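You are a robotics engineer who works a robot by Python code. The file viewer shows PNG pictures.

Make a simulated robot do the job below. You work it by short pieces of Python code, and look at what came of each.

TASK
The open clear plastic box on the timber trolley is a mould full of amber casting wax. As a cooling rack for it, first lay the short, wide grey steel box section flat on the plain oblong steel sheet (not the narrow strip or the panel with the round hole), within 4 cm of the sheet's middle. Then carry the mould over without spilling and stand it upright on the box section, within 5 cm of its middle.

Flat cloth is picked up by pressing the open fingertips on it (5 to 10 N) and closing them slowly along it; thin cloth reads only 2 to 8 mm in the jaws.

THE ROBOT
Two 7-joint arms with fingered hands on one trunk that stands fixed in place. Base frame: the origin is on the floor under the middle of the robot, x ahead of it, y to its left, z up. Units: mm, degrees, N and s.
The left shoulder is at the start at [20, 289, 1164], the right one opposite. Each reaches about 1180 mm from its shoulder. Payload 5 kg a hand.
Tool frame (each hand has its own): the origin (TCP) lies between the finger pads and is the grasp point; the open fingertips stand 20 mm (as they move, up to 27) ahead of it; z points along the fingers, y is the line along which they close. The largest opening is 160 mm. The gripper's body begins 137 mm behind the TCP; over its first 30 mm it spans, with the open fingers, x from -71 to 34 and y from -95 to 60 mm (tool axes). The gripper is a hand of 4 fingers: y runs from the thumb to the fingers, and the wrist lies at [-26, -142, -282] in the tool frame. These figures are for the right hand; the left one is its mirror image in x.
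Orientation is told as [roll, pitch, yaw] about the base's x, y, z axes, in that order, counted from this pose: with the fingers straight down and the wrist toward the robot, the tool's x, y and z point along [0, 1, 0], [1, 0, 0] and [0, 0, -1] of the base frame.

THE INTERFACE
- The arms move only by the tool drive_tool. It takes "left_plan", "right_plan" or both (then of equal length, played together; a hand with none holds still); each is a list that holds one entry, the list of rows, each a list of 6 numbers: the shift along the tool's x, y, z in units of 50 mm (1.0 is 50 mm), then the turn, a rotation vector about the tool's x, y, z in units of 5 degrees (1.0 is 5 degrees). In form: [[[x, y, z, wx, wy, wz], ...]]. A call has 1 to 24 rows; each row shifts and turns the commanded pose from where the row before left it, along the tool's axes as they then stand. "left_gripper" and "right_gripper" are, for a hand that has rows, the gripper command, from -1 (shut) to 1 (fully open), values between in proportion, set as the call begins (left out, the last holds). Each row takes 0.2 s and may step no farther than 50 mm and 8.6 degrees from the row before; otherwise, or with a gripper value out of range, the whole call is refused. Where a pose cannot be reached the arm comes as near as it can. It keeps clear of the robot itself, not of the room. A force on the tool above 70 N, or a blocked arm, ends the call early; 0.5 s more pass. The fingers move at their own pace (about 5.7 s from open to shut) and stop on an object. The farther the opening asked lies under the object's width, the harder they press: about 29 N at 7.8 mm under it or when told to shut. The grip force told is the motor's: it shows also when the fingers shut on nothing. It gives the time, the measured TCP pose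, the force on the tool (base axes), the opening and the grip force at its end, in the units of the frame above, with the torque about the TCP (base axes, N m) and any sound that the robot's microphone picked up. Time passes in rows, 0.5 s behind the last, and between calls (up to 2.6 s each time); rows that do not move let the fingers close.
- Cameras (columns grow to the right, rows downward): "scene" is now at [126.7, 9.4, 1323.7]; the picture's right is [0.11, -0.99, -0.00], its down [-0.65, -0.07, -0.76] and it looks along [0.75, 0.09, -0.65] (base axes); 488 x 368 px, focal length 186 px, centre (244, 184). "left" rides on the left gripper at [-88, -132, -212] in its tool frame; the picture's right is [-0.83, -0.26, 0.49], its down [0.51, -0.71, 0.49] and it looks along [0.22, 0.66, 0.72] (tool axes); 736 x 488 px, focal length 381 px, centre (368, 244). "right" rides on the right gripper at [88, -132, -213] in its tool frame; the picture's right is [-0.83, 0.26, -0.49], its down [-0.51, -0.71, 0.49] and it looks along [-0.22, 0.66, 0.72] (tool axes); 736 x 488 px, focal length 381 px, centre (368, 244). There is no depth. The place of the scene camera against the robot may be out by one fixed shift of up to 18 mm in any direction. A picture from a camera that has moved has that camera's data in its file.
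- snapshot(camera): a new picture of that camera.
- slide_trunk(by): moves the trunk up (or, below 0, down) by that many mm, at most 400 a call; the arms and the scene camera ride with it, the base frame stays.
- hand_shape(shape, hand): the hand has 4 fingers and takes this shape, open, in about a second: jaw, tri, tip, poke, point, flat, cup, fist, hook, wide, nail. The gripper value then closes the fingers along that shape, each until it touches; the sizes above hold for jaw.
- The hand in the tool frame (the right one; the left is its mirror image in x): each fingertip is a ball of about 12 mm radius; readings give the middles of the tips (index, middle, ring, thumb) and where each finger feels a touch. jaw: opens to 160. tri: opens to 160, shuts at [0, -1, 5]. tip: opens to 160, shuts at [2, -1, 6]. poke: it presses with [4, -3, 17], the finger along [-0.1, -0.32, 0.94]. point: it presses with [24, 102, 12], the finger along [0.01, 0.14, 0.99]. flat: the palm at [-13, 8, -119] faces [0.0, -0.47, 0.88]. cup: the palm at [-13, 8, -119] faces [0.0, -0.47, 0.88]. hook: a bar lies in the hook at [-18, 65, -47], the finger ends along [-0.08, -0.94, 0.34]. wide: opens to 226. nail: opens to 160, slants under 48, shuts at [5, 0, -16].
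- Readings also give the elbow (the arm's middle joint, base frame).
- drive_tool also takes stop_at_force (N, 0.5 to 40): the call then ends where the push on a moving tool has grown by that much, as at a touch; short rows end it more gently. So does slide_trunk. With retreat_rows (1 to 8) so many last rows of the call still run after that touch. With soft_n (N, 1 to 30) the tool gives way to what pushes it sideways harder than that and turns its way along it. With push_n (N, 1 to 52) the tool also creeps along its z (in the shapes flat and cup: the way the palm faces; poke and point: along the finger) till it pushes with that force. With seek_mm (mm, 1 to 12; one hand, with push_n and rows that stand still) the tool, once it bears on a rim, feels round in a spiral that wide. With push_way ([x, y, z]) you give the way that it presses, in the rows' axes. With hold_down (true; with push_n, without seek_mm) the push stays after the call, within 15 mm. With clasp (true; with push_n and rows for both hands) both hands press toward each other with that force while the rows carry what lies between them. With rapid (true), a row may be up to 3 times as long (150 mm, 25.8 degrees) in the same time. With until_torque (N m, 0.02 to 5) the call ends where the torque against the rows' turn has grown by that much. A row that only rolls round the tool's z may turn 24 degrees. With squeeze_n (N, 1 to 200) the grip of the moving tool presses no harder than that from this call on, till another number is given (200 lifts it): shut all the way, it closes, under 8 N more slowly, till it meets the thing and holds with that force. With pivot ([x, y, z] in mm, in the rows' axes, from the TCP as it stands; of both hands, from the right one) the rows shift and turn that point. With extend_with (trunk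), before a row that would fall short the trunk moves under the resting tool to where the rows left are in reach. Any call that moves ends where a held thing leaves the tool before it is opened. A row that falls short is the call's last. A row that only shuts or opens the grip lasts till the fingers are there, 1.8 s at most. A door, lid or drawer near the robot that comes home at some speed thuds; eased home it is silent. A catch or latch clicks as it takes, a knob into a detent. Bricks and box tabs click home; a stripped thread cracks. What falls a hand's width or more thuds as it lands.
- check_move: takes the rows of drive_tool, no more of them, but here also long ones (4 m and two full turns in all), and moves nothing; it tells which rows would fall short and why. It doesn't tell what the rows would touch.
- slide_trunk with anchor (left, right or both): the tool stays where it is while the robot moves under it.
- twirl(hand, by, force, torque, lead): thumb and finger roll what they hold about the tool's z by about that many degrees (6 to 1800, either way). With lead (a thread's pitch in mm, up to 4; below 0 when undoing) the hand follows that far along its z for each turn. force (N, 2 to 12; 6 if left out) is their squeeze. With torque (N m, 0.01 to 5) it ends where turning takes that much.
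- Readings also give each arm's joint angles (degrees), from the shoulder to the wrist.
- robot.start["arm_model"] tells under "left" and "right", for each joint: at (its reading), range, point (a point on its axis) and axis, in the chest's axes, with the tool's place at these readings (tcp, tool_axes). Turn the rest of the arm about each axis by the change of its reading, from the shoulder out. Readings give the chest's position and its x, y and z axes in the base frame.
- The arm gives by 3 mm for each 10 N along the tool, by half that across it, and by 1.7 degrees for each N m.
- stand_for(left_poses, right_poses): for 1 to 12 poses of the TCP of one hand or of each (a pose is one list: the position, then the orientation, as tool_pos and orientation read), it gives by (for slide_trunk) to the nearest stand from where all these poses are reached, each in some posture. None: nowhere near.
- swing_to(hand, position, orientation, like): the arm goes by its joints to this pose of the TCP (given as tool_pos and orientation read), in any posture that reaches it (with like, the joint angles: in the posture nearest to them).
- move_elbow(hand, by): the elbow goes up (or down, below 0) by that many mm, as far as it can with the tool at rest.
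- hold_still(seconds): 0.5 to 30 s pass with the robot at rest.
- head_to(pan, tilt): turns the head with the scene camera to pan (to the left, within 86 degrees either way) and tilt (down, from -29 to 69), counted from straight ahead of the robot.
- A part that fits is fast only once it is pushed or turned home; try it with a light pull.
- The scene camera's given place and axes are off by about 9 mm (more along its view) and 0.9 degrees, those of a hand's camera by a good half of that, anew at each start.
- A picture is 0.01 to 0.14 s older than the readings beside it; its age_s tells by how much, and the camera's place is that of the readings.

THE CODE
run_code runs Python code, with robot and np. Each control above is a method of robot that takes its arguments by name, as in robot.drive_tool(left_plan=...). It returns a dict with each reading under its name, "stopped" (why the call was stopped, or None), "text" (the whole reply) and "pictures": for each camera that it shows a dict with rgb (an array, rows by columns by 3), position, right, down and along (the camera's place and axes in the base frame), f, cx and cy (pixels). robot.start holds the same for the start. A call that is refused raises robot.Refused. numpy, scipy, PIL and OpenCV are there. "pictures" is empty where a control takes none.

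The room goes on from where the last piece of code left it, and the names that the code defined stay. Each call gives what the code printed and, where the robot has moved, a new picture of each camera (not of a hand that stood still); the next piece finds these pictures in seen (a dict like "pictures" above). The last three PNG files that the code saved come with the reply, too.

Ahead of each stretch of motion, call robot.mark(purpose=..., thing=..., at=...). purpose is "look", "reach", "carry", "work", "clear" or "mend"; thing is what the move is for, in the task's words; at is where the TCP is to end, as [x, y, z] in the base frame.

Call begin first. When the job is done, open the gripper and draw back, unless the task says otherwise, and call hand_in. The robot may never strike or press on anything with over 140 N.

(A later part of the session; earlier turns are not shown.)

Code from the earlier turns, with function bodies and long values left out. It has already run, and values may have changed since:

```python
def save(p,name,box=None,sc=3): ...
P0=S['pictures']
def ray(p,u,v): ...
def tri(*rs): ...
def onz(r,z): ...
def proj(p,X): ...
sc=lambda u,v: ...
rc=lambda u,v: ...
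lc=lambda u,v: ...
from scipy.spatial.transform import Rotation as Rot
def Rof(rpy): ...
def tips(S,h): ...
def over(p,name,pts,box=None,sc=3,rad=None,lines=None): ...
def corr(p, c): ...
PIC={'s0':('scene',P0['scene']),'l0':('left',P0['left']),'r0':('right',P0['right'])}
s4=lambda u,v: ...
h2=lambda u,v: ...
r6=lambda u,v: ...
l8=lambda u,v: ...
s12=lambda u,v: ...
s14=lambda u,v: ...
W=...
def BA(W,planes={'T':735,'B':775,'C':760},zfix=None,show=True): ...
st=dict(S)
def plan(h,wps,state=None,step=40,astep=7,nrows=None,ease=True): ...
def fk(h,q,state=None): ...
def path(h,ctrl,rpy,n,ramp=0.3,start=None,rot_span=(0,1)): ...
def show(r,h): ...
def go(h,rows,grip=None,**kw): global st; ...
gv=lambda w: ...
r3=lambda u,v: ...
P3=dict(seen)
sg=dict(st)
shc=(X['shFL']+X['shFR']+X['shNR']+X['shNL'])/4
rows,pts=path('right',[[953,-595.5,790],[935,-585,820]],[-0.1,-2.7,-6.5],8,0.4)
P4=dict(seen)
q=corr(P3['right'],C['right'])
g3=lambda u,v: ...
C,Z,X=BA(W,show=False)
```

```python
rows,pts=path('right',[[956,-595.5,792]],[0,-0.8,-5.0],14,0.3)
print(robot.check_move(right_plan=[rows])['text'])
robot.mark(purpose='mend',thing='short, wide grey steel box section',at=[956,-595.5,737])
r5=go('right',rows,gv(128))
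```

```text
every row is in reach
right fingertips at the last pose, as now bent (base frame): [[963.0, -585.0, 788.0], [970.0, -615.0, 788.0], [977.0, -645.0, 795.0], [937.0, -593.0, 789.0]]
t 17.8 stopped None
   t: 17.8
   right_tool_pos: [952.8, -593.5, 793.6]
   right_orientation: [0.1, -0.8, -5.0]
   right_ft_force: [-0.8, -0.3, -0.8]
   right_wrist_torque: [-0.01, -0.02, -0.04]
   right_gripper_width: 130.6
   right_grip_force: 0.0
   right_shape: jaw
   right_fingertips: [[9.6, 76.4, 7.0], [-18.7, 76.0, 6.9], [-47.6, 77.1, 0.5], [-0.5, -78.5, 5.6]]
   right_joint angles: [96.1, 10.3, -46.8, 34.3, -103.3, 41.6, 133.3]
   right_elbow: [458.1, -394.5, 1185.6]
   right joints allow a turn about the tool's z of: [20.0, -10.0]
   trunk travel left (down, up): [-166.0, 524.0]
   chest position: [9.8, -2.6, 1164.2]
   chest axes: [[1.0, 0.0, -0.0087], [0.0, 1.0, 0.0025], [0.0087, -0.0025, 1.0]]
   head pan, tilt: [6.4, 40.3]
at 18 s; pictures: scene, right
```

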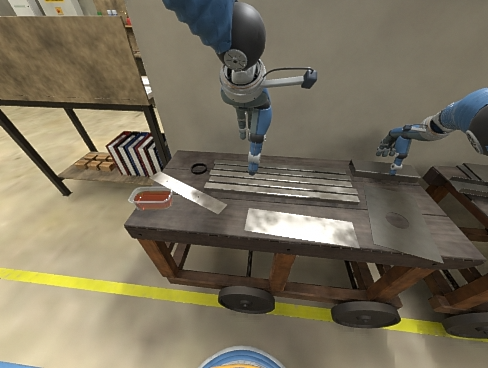

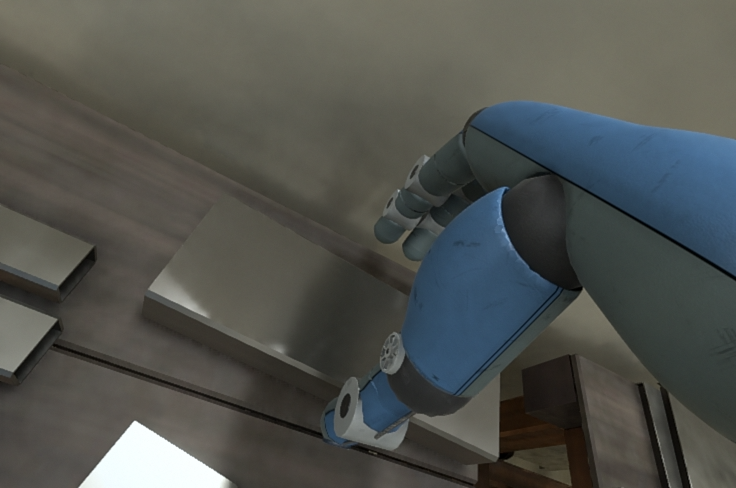

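```python
P5=dict(seen)
r=robot.slide_trunk(by=-62,stop_at_force=3);st={**st,**r};show(r,'right')
```

```text
t 21.8 stopped the force on the tool changed by as much as was asked; the commanded pose is now the measured one
   t: 21.8
   right_tool_pos: [953.8, -594.8, 740.2]
   right_orientation: [0.1, -0.8, -4.9]
   right_ft_force: [0.7, 0.2, 1.8]
   right_wrist_torque: [-0.04, -0.13, 0.05]
   right_gripper_width: 130.5
   right_grip_force: 0.0
   right_shape: jaw
   right_fingertips: [[9.6, 76.4, 7.0], [-18.4, 77.1, 6.4], [-47.6, 77.1, 0.5], [-0.5, -78.5, 5.6]]
   right_touch: [-, [-13.6, 78.3, 21.2], -, -]
   right_joint angles: [96.0, 10.5, -46.8, 33.8, -103.8, 41.7, 133.8]
   right_elbow: [454.3, -395.6, 1129.9]
   trunk travel left (down, up): [-111.0, 579.0]
   chest position: [9.5, -3.9, 1110.2]
   chest axes: [[1.0, 0.0, -0.0087], [0.0, 1.0, 0.0026], [0.0087, -0.0026, 1.0]]
   head pan, tilt: [6.4, 40.3]
   stopped: the force on the tool changed by as much as was asked; the commanded pose is now the measured one
at 22 s; pictures: scene, right, left
```

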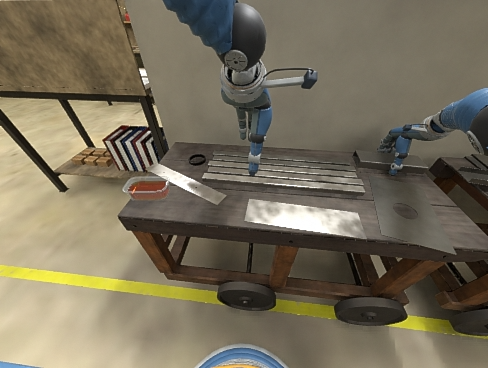

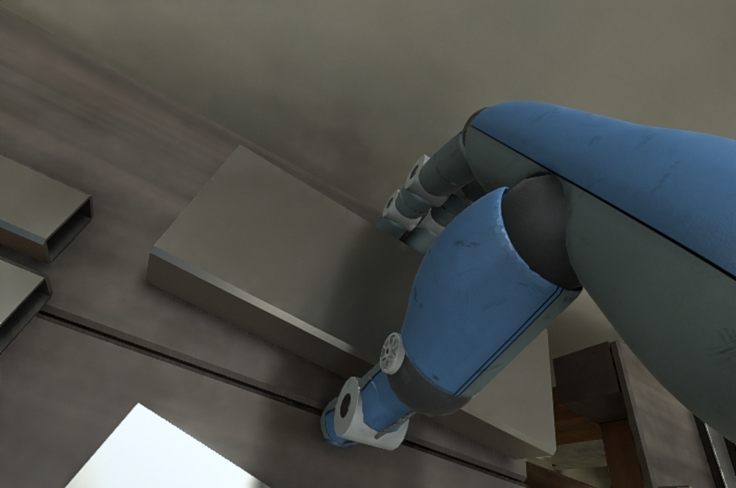

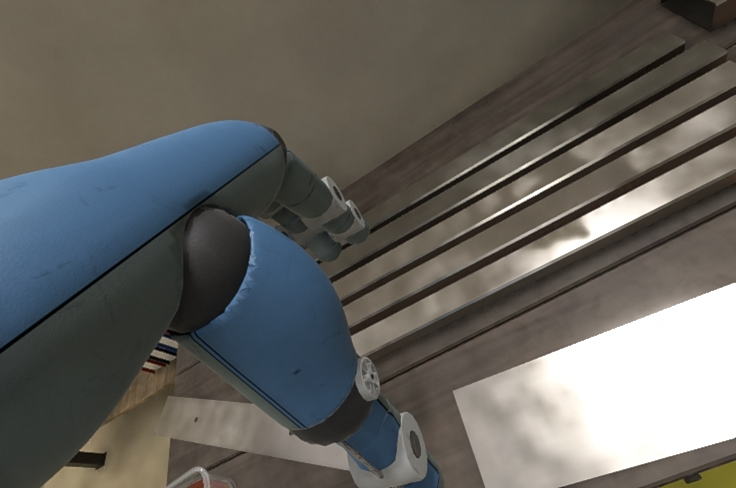

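```python
P6=dict(seen)
r=go('right',[[0,0.03,-0.01]]+[[0]*6]*2,-1)
sg2=dict(st);P7=r['pictures']
if r['right_grip_force']>25:
    robot.mark(purpose='carry',thing='short, wide grey steel box section',at=[589,-149,742])
    r=go('right',[[0,0,-0.03]]*5+[[0]*6]*2)
```

```text
Traceback (most recent call last):
  File "code18", line 3, in <module>
    r=go('right',[[0,0.03,-0.01]]+[[0]*6]*2,-1)
  File "code8", line 30, in go
    r=robot.drive_tool(**a,**kw);st={**st,**r};show(r,h);return r
Refused: a row must be a list of 6 entries
at 22 s; pictures: none, as the robot has not moved
```

```python
r=go('right',[[0,0.03,-0.01,0,0,0]]+[[0]*6]*5,-1)
sg2=dict(st);P7=r['pictures']
if r['right_grip_force']>25:
    robot.mark(purpose='carry',thing='short, wide grey steel box section',at=[589,-149,742])
    r=go('right',[[0,0,-0.035,0,0,0]]*6+[[0]*6]*2)
```

```text
t 23.6 stopped None
   t: 23.6
   right_tool_pos: [956.1, -595.1, 741.5]
   right_orientation: [0.2, -0.7, -4.9]
   right_ft_force: [1.4, 0.0, 1.8]
   right_mean force: [0.75, -0.15, 1.02]
   right_wrist_torque: [0.01, 0.11, 0.04]
   right_gripper_width: 100.0
   right_grip_force: 0.0
   right_shape: jaw
   right_fingertips: [[11.0, 60.2, 6.0], [-19.3, 61.5, 5.6], [-47.9, 60.5, 0.5], [0.0, -65.2, 4.2]]
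   right_touch: [[10.5, 49.2, 5.6], [-19.4, 49.5, 6.2], [-47.6, 49.9, -0.4], [7.5, -73.0, 20.4]]
   right_joint angles: [95.7, 10.8, -47.1, 32.8, -104.1, 42.2, 134.7]
   right_elbow: [457.9, -398.9, 1127.2]
   right joints allow a turn about the tool's z of: [20.0, 0.0]
   trunk travel left (down, up): [-111.0, 579.0]
   chest position: [9.4, -3.8, 1110.1]
   chest axes: [[1.0, 0.0001, -0.0087], [0.0, 1.0, 0.0025], [0.0087, -0.0025, 1.0]]
   head pan, tilt: [6.4, 40.3]
at 24 s; pictures: scene, right
```

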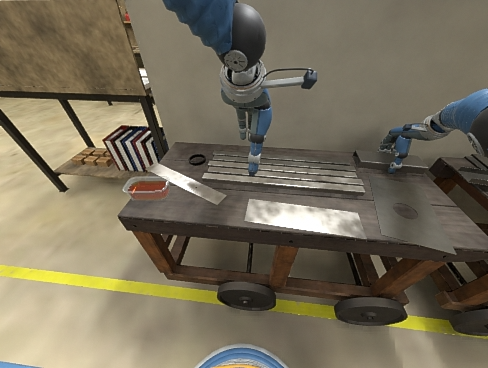

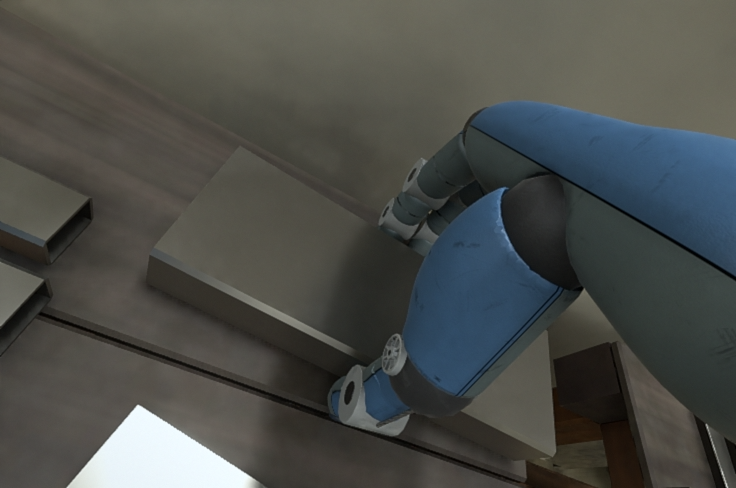

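```python
r=robot.snapshot(camera='right');print(r['text'][:1500])
robot.mark(purpose='carry',thing='short, wide grey steel box section',at=[589,-149,742])
r=go('right',[[0]*6]+[[0,0,-0.035,0,0,0]]*6+[[0]*6]*2)
```

```text
taken
t 25.7 stopped None
   t: 25.7
   right_tool_pos: [954.0, -594.6, 746.5]
   right_orientation: [0.3, -0.8, -4.9]
   right_ft_force: [0.0, -0.4, -16.3]
   right_mean force: [0.04, -0.04, -16.45]
   right_wrist_torque: [0.04, -0.01, -0.02]
   right_gripper_width: 92.7
   right_grip_force: 29.3
   right_shape: jaw
   right_fingertips: [[10.7, 58.4, 7.4], [-19.1, 59.5, 7.2], [-48.1, 59.4, 0.7], [0.2, -61.3, 5.0]]
   right_touch: [[10.6, 48.5, 7.0], [-19.3, 49.4, 5.7], [-48.7, 49.1, 0.8], [1.1, -50.6, 5.2]]
   right_joint angles: [96.9, 10.3, -47.0, 34.6, -103.7, 42.1, 133.5]
   right_elbow: [457.0, -394.9, 1138.4]
   right joints allow a turn about the tool's z of: [20.0, -10.0]
   trunk travel left (down, up): [-111.0, 579.0]
   chest position: [11.5, -3.1, 1108.3]
   chest axes: [[0.9999, -0.0001, -0.0103], [0.0001, 1.0, 0.0035], [0.0103, -0.0035, 0.9999]]
   head pan, tilt: [6.4, 40.3]
at 26 s; pictures: scene, right
```

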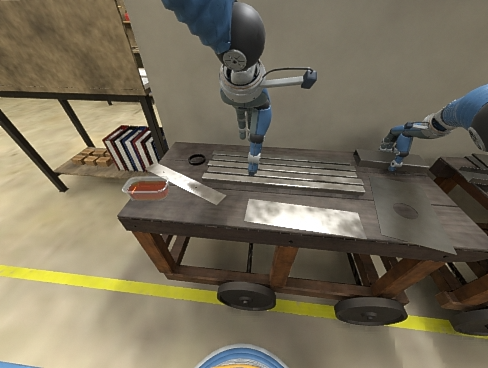

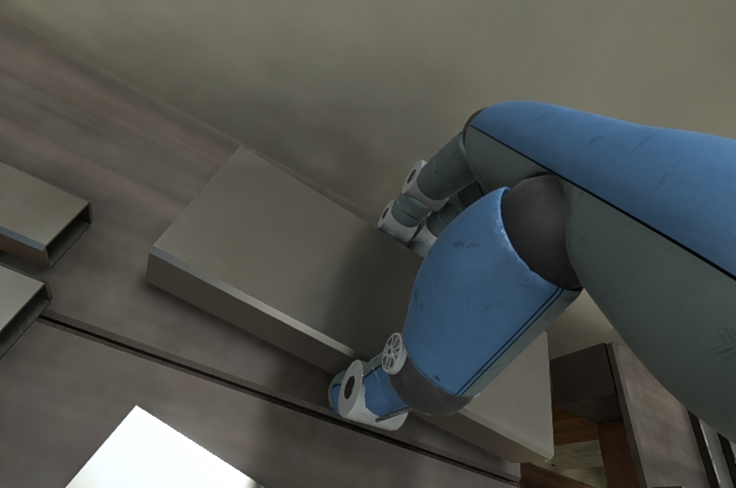

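```python
P8=dict(seen);s8=dict(st)
import cv2
def shift(pa,pb,uv,w=14,s=14):
    a=cv2.GaussianBlur(cv2.cvtColor(pa['rgb'].astype(np.uint8),cv2.COLOR_RGB2GRAY).astype(np.float32),(0,0),0.8);b=cv2.GaussianBlur(cv2.cvtColor(pb['rgb'].astype(np.uint8),cv2.COLOR_RGB2GRAY).astype(np.float32),(0,0),0.8)
    a=cv2.copyMakeBorder(a,40,40,40,40,cv2.BORDER_REPLICATE);b=cv2.copyMakeBorder(b,40,40,40,40,cv2.BORDER_REPLICATE)
    u,v=uv[0]+40,uv[1]+40
    T=cv2.resize(a[v-w:v+w,u-w:u+w],None,fx=4,fy=4,interpolation=cv2.INTER_CUBIC);I=cv2.resize(b[v-w-s:v+w+s,u-w-s:u+w+s],None,fx=4,fy=4,interpolation=cv2.INTER_CUBIC)
    _,m,_,l=cv2.minMaxLoc(cv2.matchTemplate(I,T,cv2.TM_CCOEFF_NORMED));return (l[0]/4-s,l[1]/4-s,round(m,2))
cs=[(152,252),(240,147),(552,458)]
print([shift(P7['right'],P8['right'],c) for c in cs])
r=go('right',[[0,0,-d/50,0,0,0] for d in (1,2,3,3,3,2,1)])
print([shift(P8['right'],r['pictures']['right'],c) for c in cs])
```

```text
Traceback (most recent call last):
  File "code21", line 11, in <module>
    print([shift(P7['right'],P8['right'],c) for c in cs])
                 ~~^^^^^^^^^
KeyError: 'right'
at 26 s; pictures: none, as the robot has not moved
```

```python
print(P7.keys())
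print([shift(P6['right'],P8['right'],c) for c in cs])
snap=lambda c:robot.snapshot(camera=c)['pictures'][c]
r=go('right',[[0,0,-d/50,0,0,0] for d in (1,2,3,3,3,2,1)])
pn=snap('right')
print([shift(P8['right'],pn,c) for c in cs])
```

```text
dict_keys([])
[(-0.5, 0.25, 0.99), (1.25, 0.5, 0.86), (-1.5, 1.0, 0.91)]
t 27.4 stopped None
   t: 27.4
   right_tool_pos: [955.3, -595.0, 765.2]
   right_orientation: [0.2, -0.8, -4.9]
   right_ft_force: [0.7, 0.4, -16.1]
   right_wrist_torque: [0.0, 0.03, -0.02]
   right_gripper_width: 92.2
   right_grip_force: 28.8
   right_shape: jaw
   right_fingertips: [[10.7, 58.4, 7.4], [-19.1, 59.5, 7.2], [-49.2, 58.6, 1.5], [2.1, -60.2, 5.5]]
   right_touch: [[11.2, 48.0, 6.9], [-19.2, 48.9, 7.0], [-48.5, 49.3, 0.9], [1.8, -50.7, 5.1]]
   right_joint angles: [98.5, 9.7, -47.8, 35.6, -104.0, 43.1, 133.9]
   right_elbow: [454.3, -390.2, 1150.6]
   right joints allow a turn about the tool's z of: [20.0, -10.0]
   trunk travel left (down, up): [-111.0, 579.0]
   chest position: [11.6, -3.1, 1108.4]
   chest axes: [[0.9999, 0.0, -0.0104], [0.0, 1.0, 0.0036], [0.0104, -0.0036, 0.9999]]
   head pan, tilt: [6.4, 40.3]
[(0.0, -1.5, 0.97), (0.0, 0.5, 0.91), (-0.75, 1.25, 0.95)]
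at 27 s; pictures: scene, right
```

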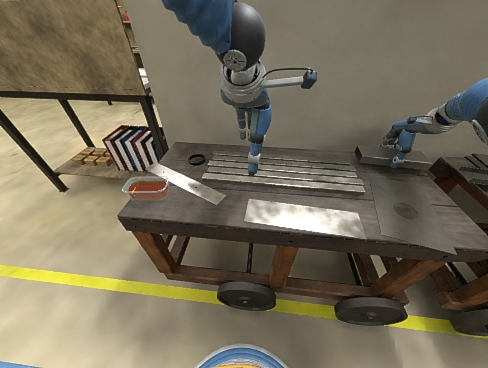

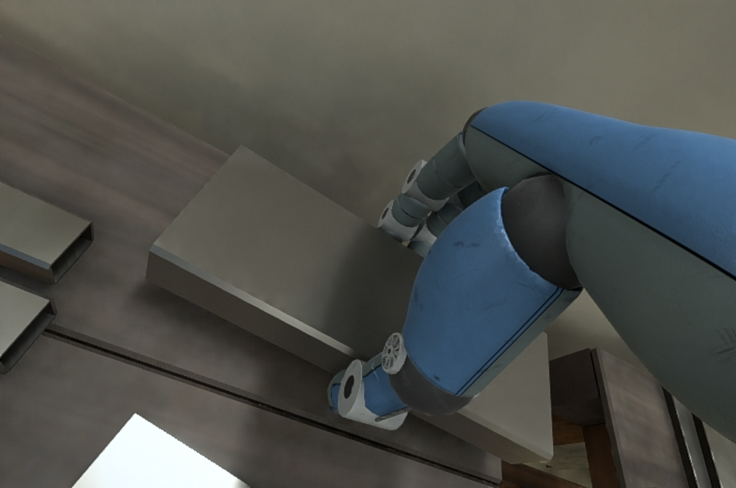

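```python
C,Z,X=BA(W,zfix={'T':720.5},show=False)
shc=(X['shFL']+X['shFR']+X['shNR']+X['shNL'])/4;print(shc,C)
P9=dict(seen)
rows,pts=path('right',[[935,-595,805],[570,-600,800],[587,-149.5,772]],[0.2,-0.8,-4.0],24,0.33)
print(pts.round()[::2],np.linalg.norm(np.array(rows)[:,:3],axis=1).max())
ck=robot.check_move(right_plan=[rows])['text'];print(ck)
if ck.startswith('every row'):
    r=go('right',rows)
    print([shift(P9['right'],snap('right'),c) for c in cs])
```

```text
[ 585.62613741 -152.53186854  719.80289547] {'scene': array([ 3.68043594,  5.6228198 , 17.30733825, -0.56239487,  0.10393391,
        0.09348969]), 'left': array([-4.79199402, -4.79958721,  0.15096583, -0.2501682 , -0.84307032,
        0.19966326]), 'right': array([ 0.6596971 ,  5.95381589, -8.85548563, -0.90859755, -0.55005599,
        0.59201803])}
[[ 954. -595.  767.]
 [ 935. -594.  777.]
 [ 888. -589.  787.]
 [ 822. -572.  792.]
 [ 753. -539.  794.]
 [ 694. -492.  793.]
 [ 647. -432.  790.]
 [ 615. -363.  786.]
 [ 596. -290.  781.]
 [ 588. -222.  777.]
 [ 586. -174.  773.]
 [ 587. -151.  772.]] 0.7604407475587728
every row is in reach
right fingertips at the last pose, as now bent (base frame): [[646.0, -141.0, 764.0], [645.0, -171.0, 764.0], [643.0, -201.0, 770.0], [527.0, -141.0, 764.0]]
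t 33.4 stopped None
   t: 33.4
   right_tool_pos: [587.7, -148.0, 769.6]
   right_orientation: [0.1, -0.8, -4.0]
   right_ft_force: [0.8, -0.2, -16.9]
   right_wrist_torque: [0.06, -0.01, 0.02]
   right_gripper_width: 92.2
   right_grip_force: 29.1
   right_shape: jaw
   right_fingertips: [[10.7, 58.4, 7.4], [-19.1, 59.5, 7.2], [-48.9, 58.1, 0.9], [2.1, -60.2, 5.5]]
   right_touch: [[11.6, 49.1, 7.0], [-18.7, 48.4, 7.3], [-48.0, 49.3, 1.9], [2.1, -52.1, 4.9]]
   right_joint angles: [145.9, -18.6, 9.0, 129.0, 14.2, 22.0, 10.5]
   right_elbow: [282.9, -142.9, 1439.6]
   right joints allow a turn about the tool's z of: [10.0, -210.0]
   trunk travel left (down, up): [-111.0, 579.0]
   chest position: [8.5, -0.9, 1109.3]
   chest axes: [[1.0, 0.0, -0.0077], [0.0, 1.0, 0.0002], [0.0077, -0.0002, 1.0]]
   head pan, tilt: [6.4, 40.3]
[(14.0, 6.0, 0.74), (0.0, -0.75, 0.77), (-0.75, -10.75, 0.79)]
at 33 s; pictures: scene, right
```

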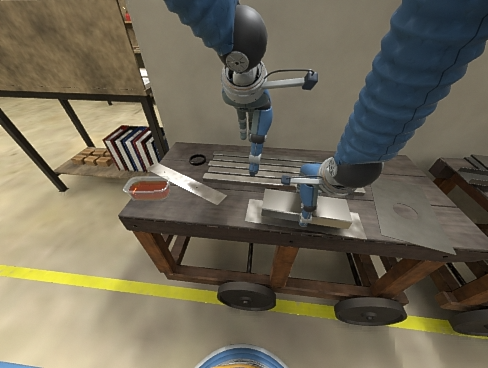

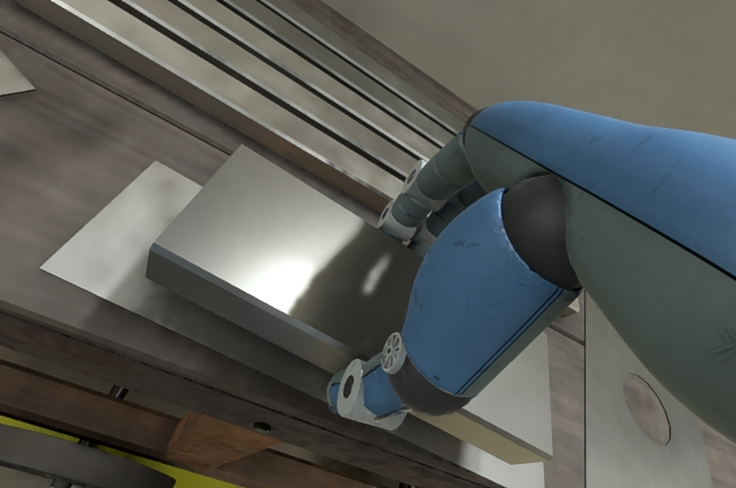

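```python
P10=dict(seen);q=corr(P10['right'],C['right'])
a=onz(ray(q,155.5,160.5),721);b=onz(ray(q,40,267.5),721);print(a,b,X['shFL'],X['shNL'],X['shFR'],X['shNR'],onz(ray(q,544,480),721))
zt=758+28
cc=[onz(ray(q,*uv),zt) for uv in [(151.5,247),(241,144),(551.5,458)]];print(cc,(cc[1]+cc[2])/2,np.degrees(np.arctan2(-(cc[0]-cc[2])[0],(cc[0]-cc[2])[1])))
pl=snap('left');save(pl,'a.png',None,2)
```

```text
[654.9  41.1 721. ] [544.7  49.3 721. ] [654.75933933  44.54455527 719.77401027] [545.1409752   50.79882093 719.78356602] [ 625.95969394 -356.75524125  719.92169355] [ 516.64454118 -348.71560912  719.73231202] [ 532.1 -352.4  721. ]
[array([551.8,  -8. , 786. ]), array([649.8, -15.5, 786. ]), array([ 526.6, -286.9,  786. ])] [ 588.2 -151.2  786. ] -5.162938553279813
at 33 s; pictures: a.png
```

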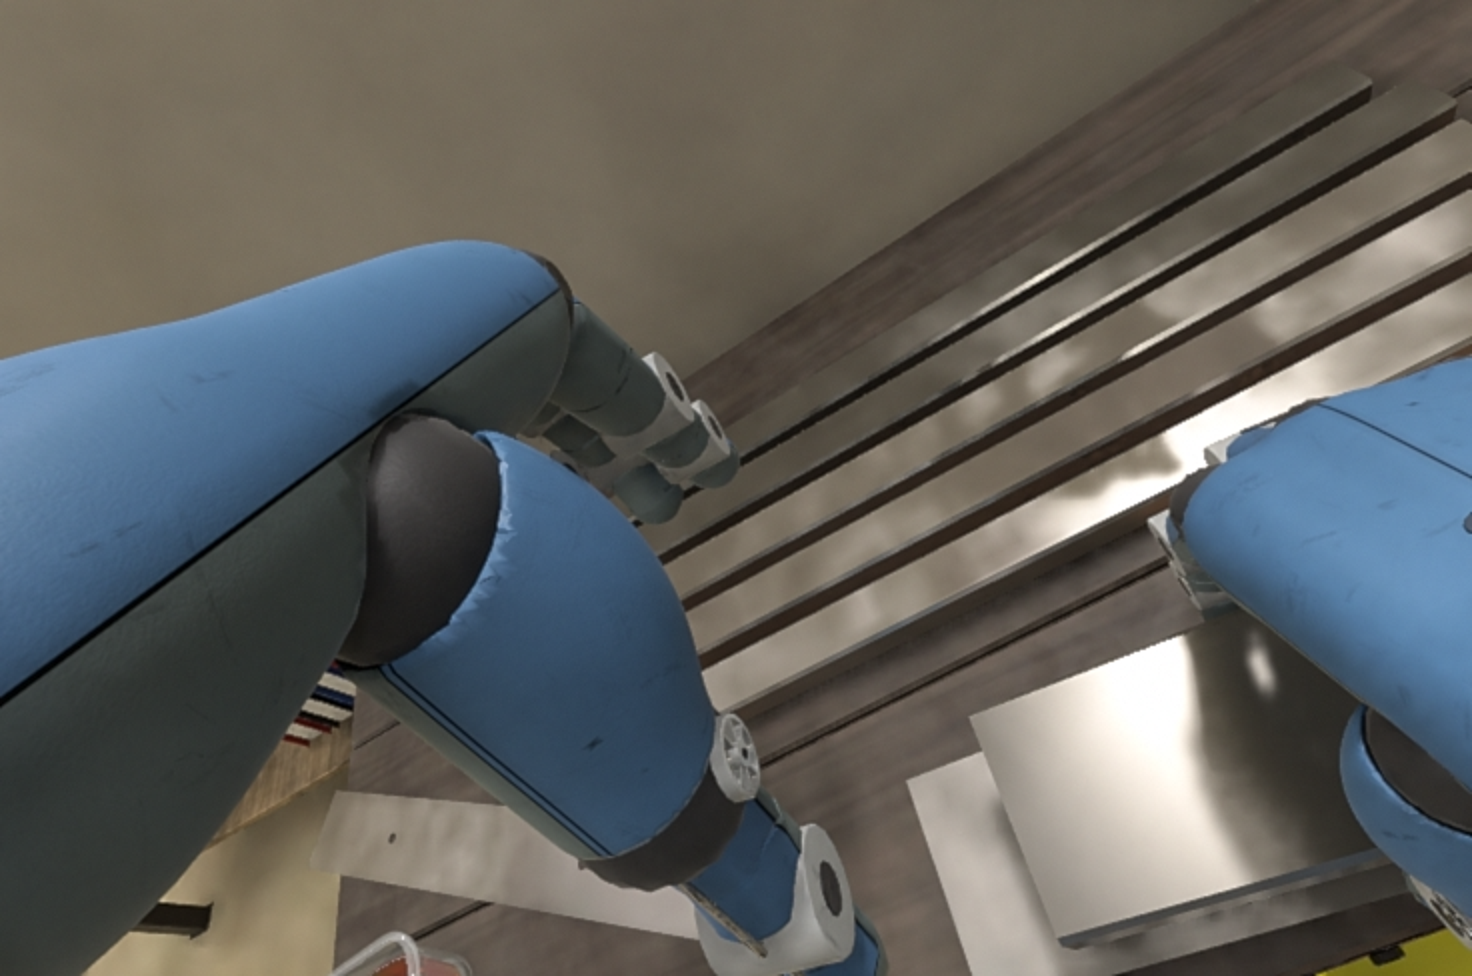

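```python
robot.mark(purpose='carry',thing='short, wide grey steel box section',at=[586,-151,742])
rows,pts=path('right',[[586,-151,760],[586,-151,748]],[0.1,-0.8,-3.6],6,0.2)
rows+=[[0,0,1.5/50,0,0,0]]*8
r=go('right',rows,stop_at_force=13)
```

```text
t 36.9 stopped stopped in row 14 (right hand): the force on the tool changed by as much as was asked; the commanded pose now lies on the row's line, as far along as the tool got
   t: 36.9
   right_tool_pos: [585.5, -152.4, 744.0]
   right_orientation: [0.1, -0.5, -3.6]
   right_ft_force: [0.1, -0.1, -14.6]
   right_wrist_torque: [0.01, 0.03, -0.05]
   right_gripper_width: 92.1
   right_grip_force: 29.2
   right_shape: jaw
   right_fingertips: [[10.7, 58.4, 7.4], [-19.1, 59.5, 7.2], [-48.9, 58.1, 0.9], [2.1, -60.2, 5.5]]
   right_touch: [[11.0, 49.2, 7.4], [-19.7, 49.5, 7.2], [-48.2, 48.7, 0.9], [1.9, -51.2, 4.9]]
   right_joint angles: [141.1, -13.2, 11.1, 128.6, 22.3, 26.8, -1.9]
   right_elbow: [320.9, -180.7, 1426.5]
   right joints allow a turn about the tool's z of: [20.0, -220.0]
   trunk travel left (down, up): [-112.0, 578.0]
   chest position: [8.6, -1.0, 1109.3]
   chest axes: [[1.0, 0.0, -0.0077], [0.0, 1.0, 0.0002], [0.0077, -0.0002, 1.0]]
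   head pan, tilt: [6.4, 40.3]
   stopped in row 14 (right hand): the force on the tool changed by as much as was asked; the commanded pose now lies on the row's line, as far along as the tool got
at 37 s; pictures: scene, right
```

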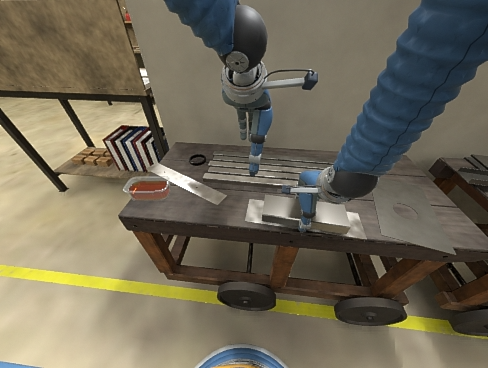

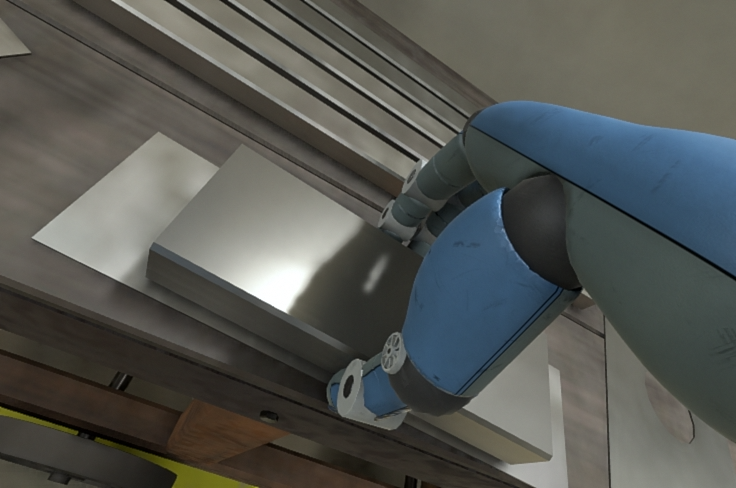

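```python
r=go('right',[[0,0,1.0/50,0,0,0]]*3)
if r['right_ft_force'][2]>-11:
    robot.mark(purpose='clear',thing='short, wide grey steel box section',at=[570,-520,915])
    r=go('right',[[0]*6]*3+[[0,0,-1.5/50,0,0,0]]*2,gv(128))
```

```text
t 37.6 stopped None
   t: 37.6
   right_tool_pos: [585.4, -152.0, 743.8]
   right_orientation: [0.1, -0.6, -3.6]
   right_ft_force: [-0.6, -1.6, -8.8]
   right_wrist_torque: [0.0, 0.05, -0.03]
   right_gripper_width: 92.1
   right_grip_force: 28.4
   right_shape: jaw
   right_fingertips: [[10.7, 58.4, 7.4], [-19.1, 59.5, 7.2], [-48.9, 58.1, 0.9], [2.1, -60.2, 5.5]]
   right_touch: [[10.7, 49.2, 6.4], [-19.2, 49.7, 7.4], [-48.3, 48.1, 0.5], [1.8, -51.4, 4.9]]
   right_joint angles: [141.1, -13.3, 11.1, 128.6, 22.4, 26.8, -1.8]
   right_elbow: [319.5, -177.6, 1426.7]
   right joints allow a turn about the tool's z of: [20.0, -220.0]
   trunk travel left (down, up): [-112.0, 578.0]
   chest position: [8.3, -1.1, 1109.4]
   chest axes: [[1.0, -0.0001, -0.0075], [0.0001, 1.0, 0.0003], [0.0075, -0.0003, 1.0]]
   head pan, tilt: [6.4, 40.3]
t 40.3 stopped None
   t: 40.3
   right_tool_pos: [587.0, -151.5, 741.5]
   right_orientation: [0.1, -1.1, -3.6]
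   right_ft_force: [-0.4, 0.7, 0.7]
   right_wrist_torque: [0.0, -0.03, 0.01]
   right_gripper_width: 126.8
   right_grip_force: 0.1
   right_shape: jaw
   right_fingertips: [[10.2, 76.3, 7.3], [-19.0, 76.7, 6.2], [-48.7, 77.5, 0.7], [1.2, -77.9, 4.1]]
   right_joint angles: [140.9, -13.3, 11.2, 128.7, 22.3, 27.6, -1.7]
   right_elbow: [318.6, -179.2, 1426.5]
   right joints allow a turn about the tool's z of: [20.0, -220.0]
   trunk travel left (down, up): [-112.0, 578.0]
   chest position: [7.2, -0.8, 1110.2]
   chest axes: [[1.0, 0.0, -0.0067], [0.0, 1.0, 0.0], [0.0067, 0.0, 1.0]]
   head pan, tilt: [6.4, 40.3]
at 40 s; pictures: scene, right
```

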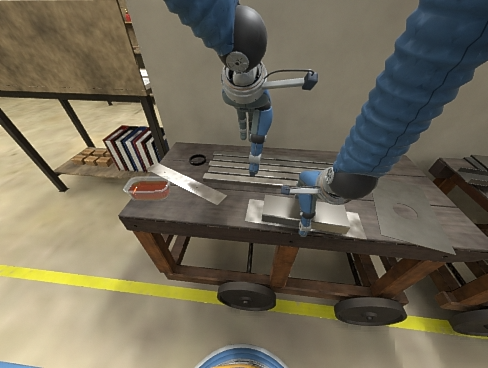

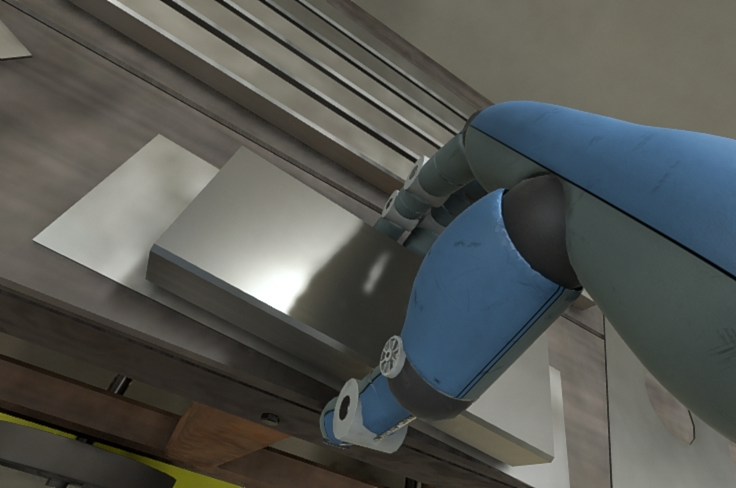

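```python
rows,pts=path('right',[[587,-151.5,860],[585,-250,905],[570,-520,905]],[0,0,0],17,0.25)
ck=robot.check_move(right_plan=[rows])['text'];print(ck,np.linalg.norm(np.array(rows)[:,:3],axis=1).max())
robot.mark(purpose='clear',thing='short, wide grey steel box section',at=[570,-520,905])
if ck.startswith('every row'): r=go('right',rows)
def avg(c,n=6):
    ps=[snap(c) for _ in range(n)];p=dict(ps[-1]);p['rgb']=np.mean([x['rgb'] for x in ps],axis=0);return p
ps=avg('scene');pl=avg('left',3)
def rrect(cx,cy,yaw,L,Wd,r,z):
    pts=[]
    for k,(sx,sy) in enumerate([(1,1),(-1,1),(-1,-1),(1,-1)]):
        for a in np.linspace(0,np.pi/2,7)+k*np.pi/2: pts.append([sx*(Wd/2-r)+r*np.cos(a),sy*(L/2-r)+r*np.sin(a),0])
    pts.append(pts[0]);return Rot.from_euler('z',yaw,degrees=True).apply(pts)+[cx,cy,z]
M=[rrect(645,440,7,160,86,24,765),rrect(645,440,7,148,76,22,720)]
over(corr(ps,C['scene']),'a.png',[],(110,155,190,215),14,None,M)
over(corr(pl,C['left']),'b.png',[],(140,420,280,488),8,None,M)
print(onz(ray(corr(P0['scene'],C['scene']),200/3,585/3),0))
```

```text
every row is in reach
right fingertips at the last pose, as now bent (base frame): [[645.0, -508.0, 900.0], [645.0, -538.0, 901.0], [646.0, -568.0, 906.0], [491.0, -518.0, 903.0]] 0.669856524609527
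t 44.2 stopped None
   t: 44.2
   right_tool_pos: [567.6, -519.1, 906.7]
   right_orientation: [0.2, 0.2, -0.2]
   right_ft_force: [-0.1, 0.0, -0.7]
   right_wrist_torque: [-0.01, -0.01, 0.01]
   right_gripper_width: 126.8
   right_grip_force: 0.1
   right_shape: jaw
   right_fingertips: [[10.2, 76.3, 7.3], [-19.0, 76.7, 6.2], [-48.7, 77.5, 0.7], [0.2, -77.4, 4.0]]
   right_joint angles: [168.7, 27.8, -21.8, 121.8, -7.4, -4.1, -27.2]
   right_elbow: [128.9, -507.9, 1487.5]
   right joints allow a turn about the tool's z of: [60.0, -190.0]
   trunk travel left (down, up): [-112.0, 578.0]
   chest position: [6.1, -3.5, 1109.5]
   chest axes: [[1.0, 0.0, -0.0061], [0.0, 1.0, 0.0027], [0.0061, -0.0027, 1.0]]
   head pan, tilt: [6.4, 40.3]
[1265.9 1922.9    0. ]
at 44 s; pictures: scene, right, a.png, b.png
```

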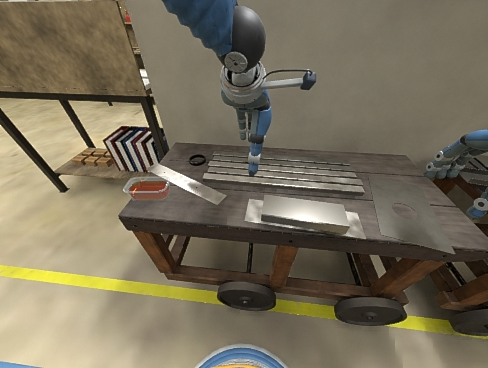

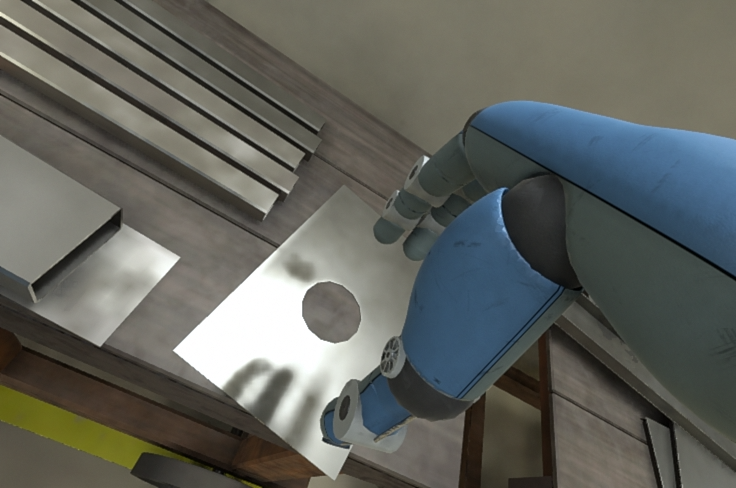

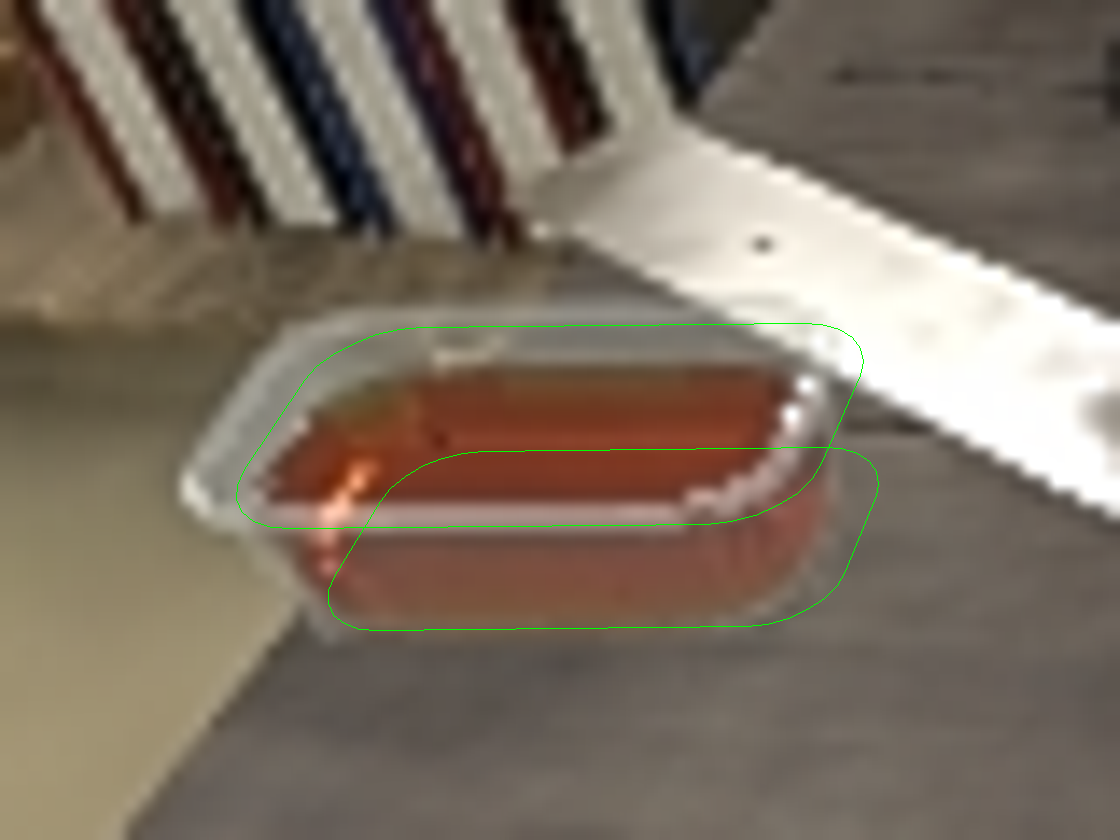

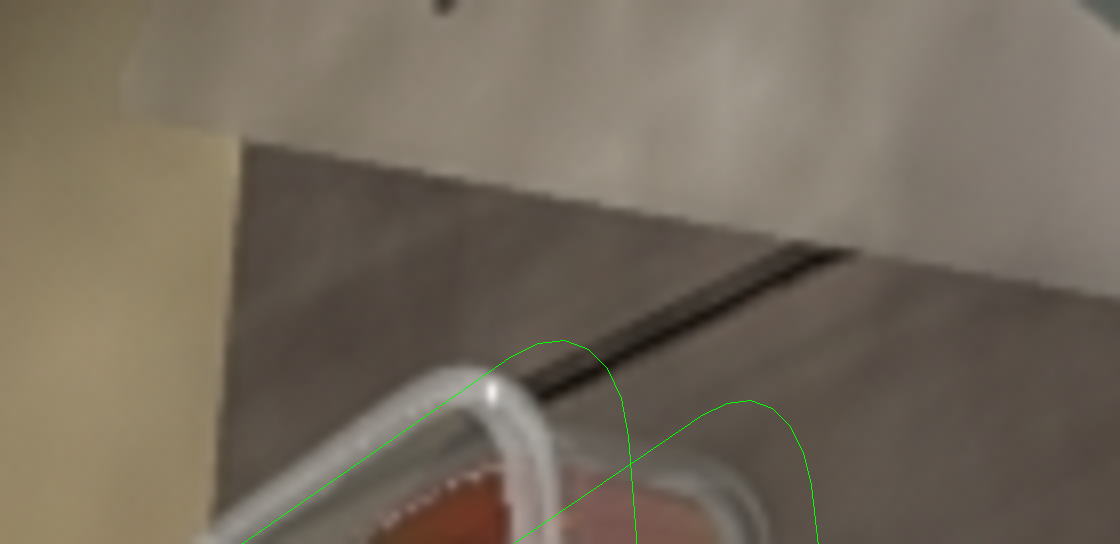

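```python
P11=dict(seen);P11['scene']=ps;P11['left']=pl
H=[644,447,830]
rows,pts=path('left',[[644,400,935],H],[0,0,7],16,0.25)
ck=robot.check_move(left_plan=[rows])['text'];print(ck,np.linalg.norm(np.array(rows)[:,:3],axis=1).max())
robot.mark(purpose='reach',thing='mould (open clear plastic box of wax)',at=H)
if ck.startswith('every row'): r=go('left',rows,gv(126))
```

```text
every row is in reach
left fingertips at the last pose, as now bent (base frame): [[734.0, 448.0, 827.0], [732.0, 478.0, 826.0], [729.0, 507.0, 832.0], [550.0, 437.0, 829.0]] 0.71273624682063
t 48.5 stopped None
   t: 48.5
   left_tool_pos: [641.9, 447.1, 832.8]
   left_orientation: [-0.2, 0.0, 7.0]
   left_ft_force: [1.3, -0.3, 0.0]
   left_wrist_torque: [0.04, -0.04, 0.01]
   left_gripper_width: 125.7
   left_grip_force: 0.0
   left_shape: jaw
   left_fingertips: [[-11.0, 74.8, 6.8], [18.9, 75.4, 6.3], [47.9, 75.9, -0.1], [0.2, -76.3, 5.2]]
   left_joint angles: [152.2, 42.0, 3.6, 118.5, 64.8, 25.7, -95.6]
   left_elbow: [204.8, 588.2, 1390.7]
   left joints allow a turn about the tool's z of: [10.0, -350.0]
   trunk travel left (down, up): [-112.0, 578.0]
   chest position: [6.5, 1.4, 1109.7]
   chest axes: [[1.0, 0.0, -0.0058], [0.0, 1.0, 0.0001], [0.0058, -0.0001, 1.0]]
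   head pan, tilt: [6.4, 40.3]
at 49 s; pictures: scene, left
```

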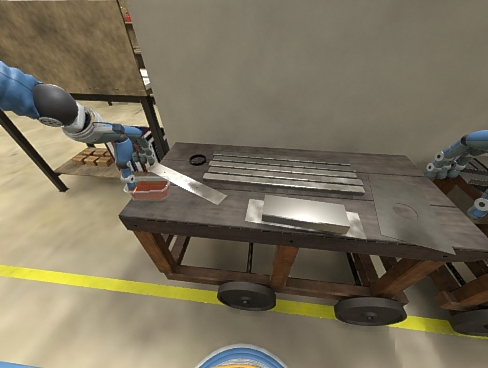

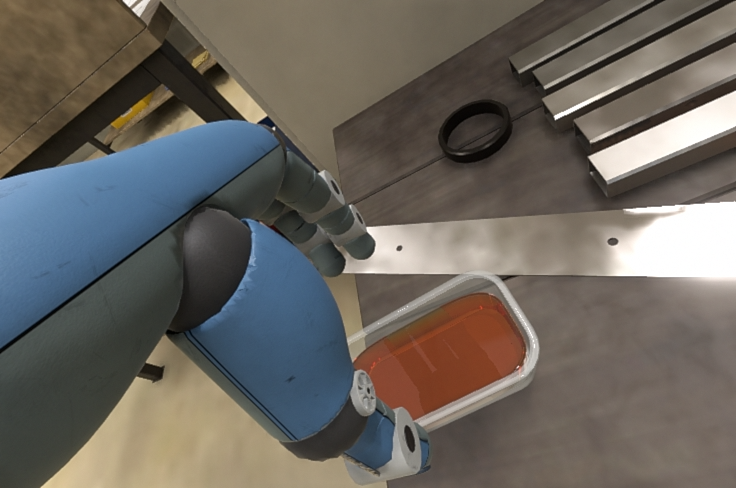

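```python
P12={'left':avg('left',3),'scene':avg('scene',5)};s12_=dict(st)
M=[rrect(644,452,7,160,90,24,767),rrect(644,452,7,146,76,20,720)]
over(corr(P12['left'],C['left']),'a.png',list(tips(st,'left'))+[X['stHole']],(300,210,570,488),4.5,None,M)
over(corr(P12['scene'],C['scene']),'b.png',tips(st,'left'),(100,135,200,215),12,12,M)
save(P12['left'],'c.png',(330,255,560,488),6)
```

```text
at 49 s; pictures: a.png, b.png, c.png
```

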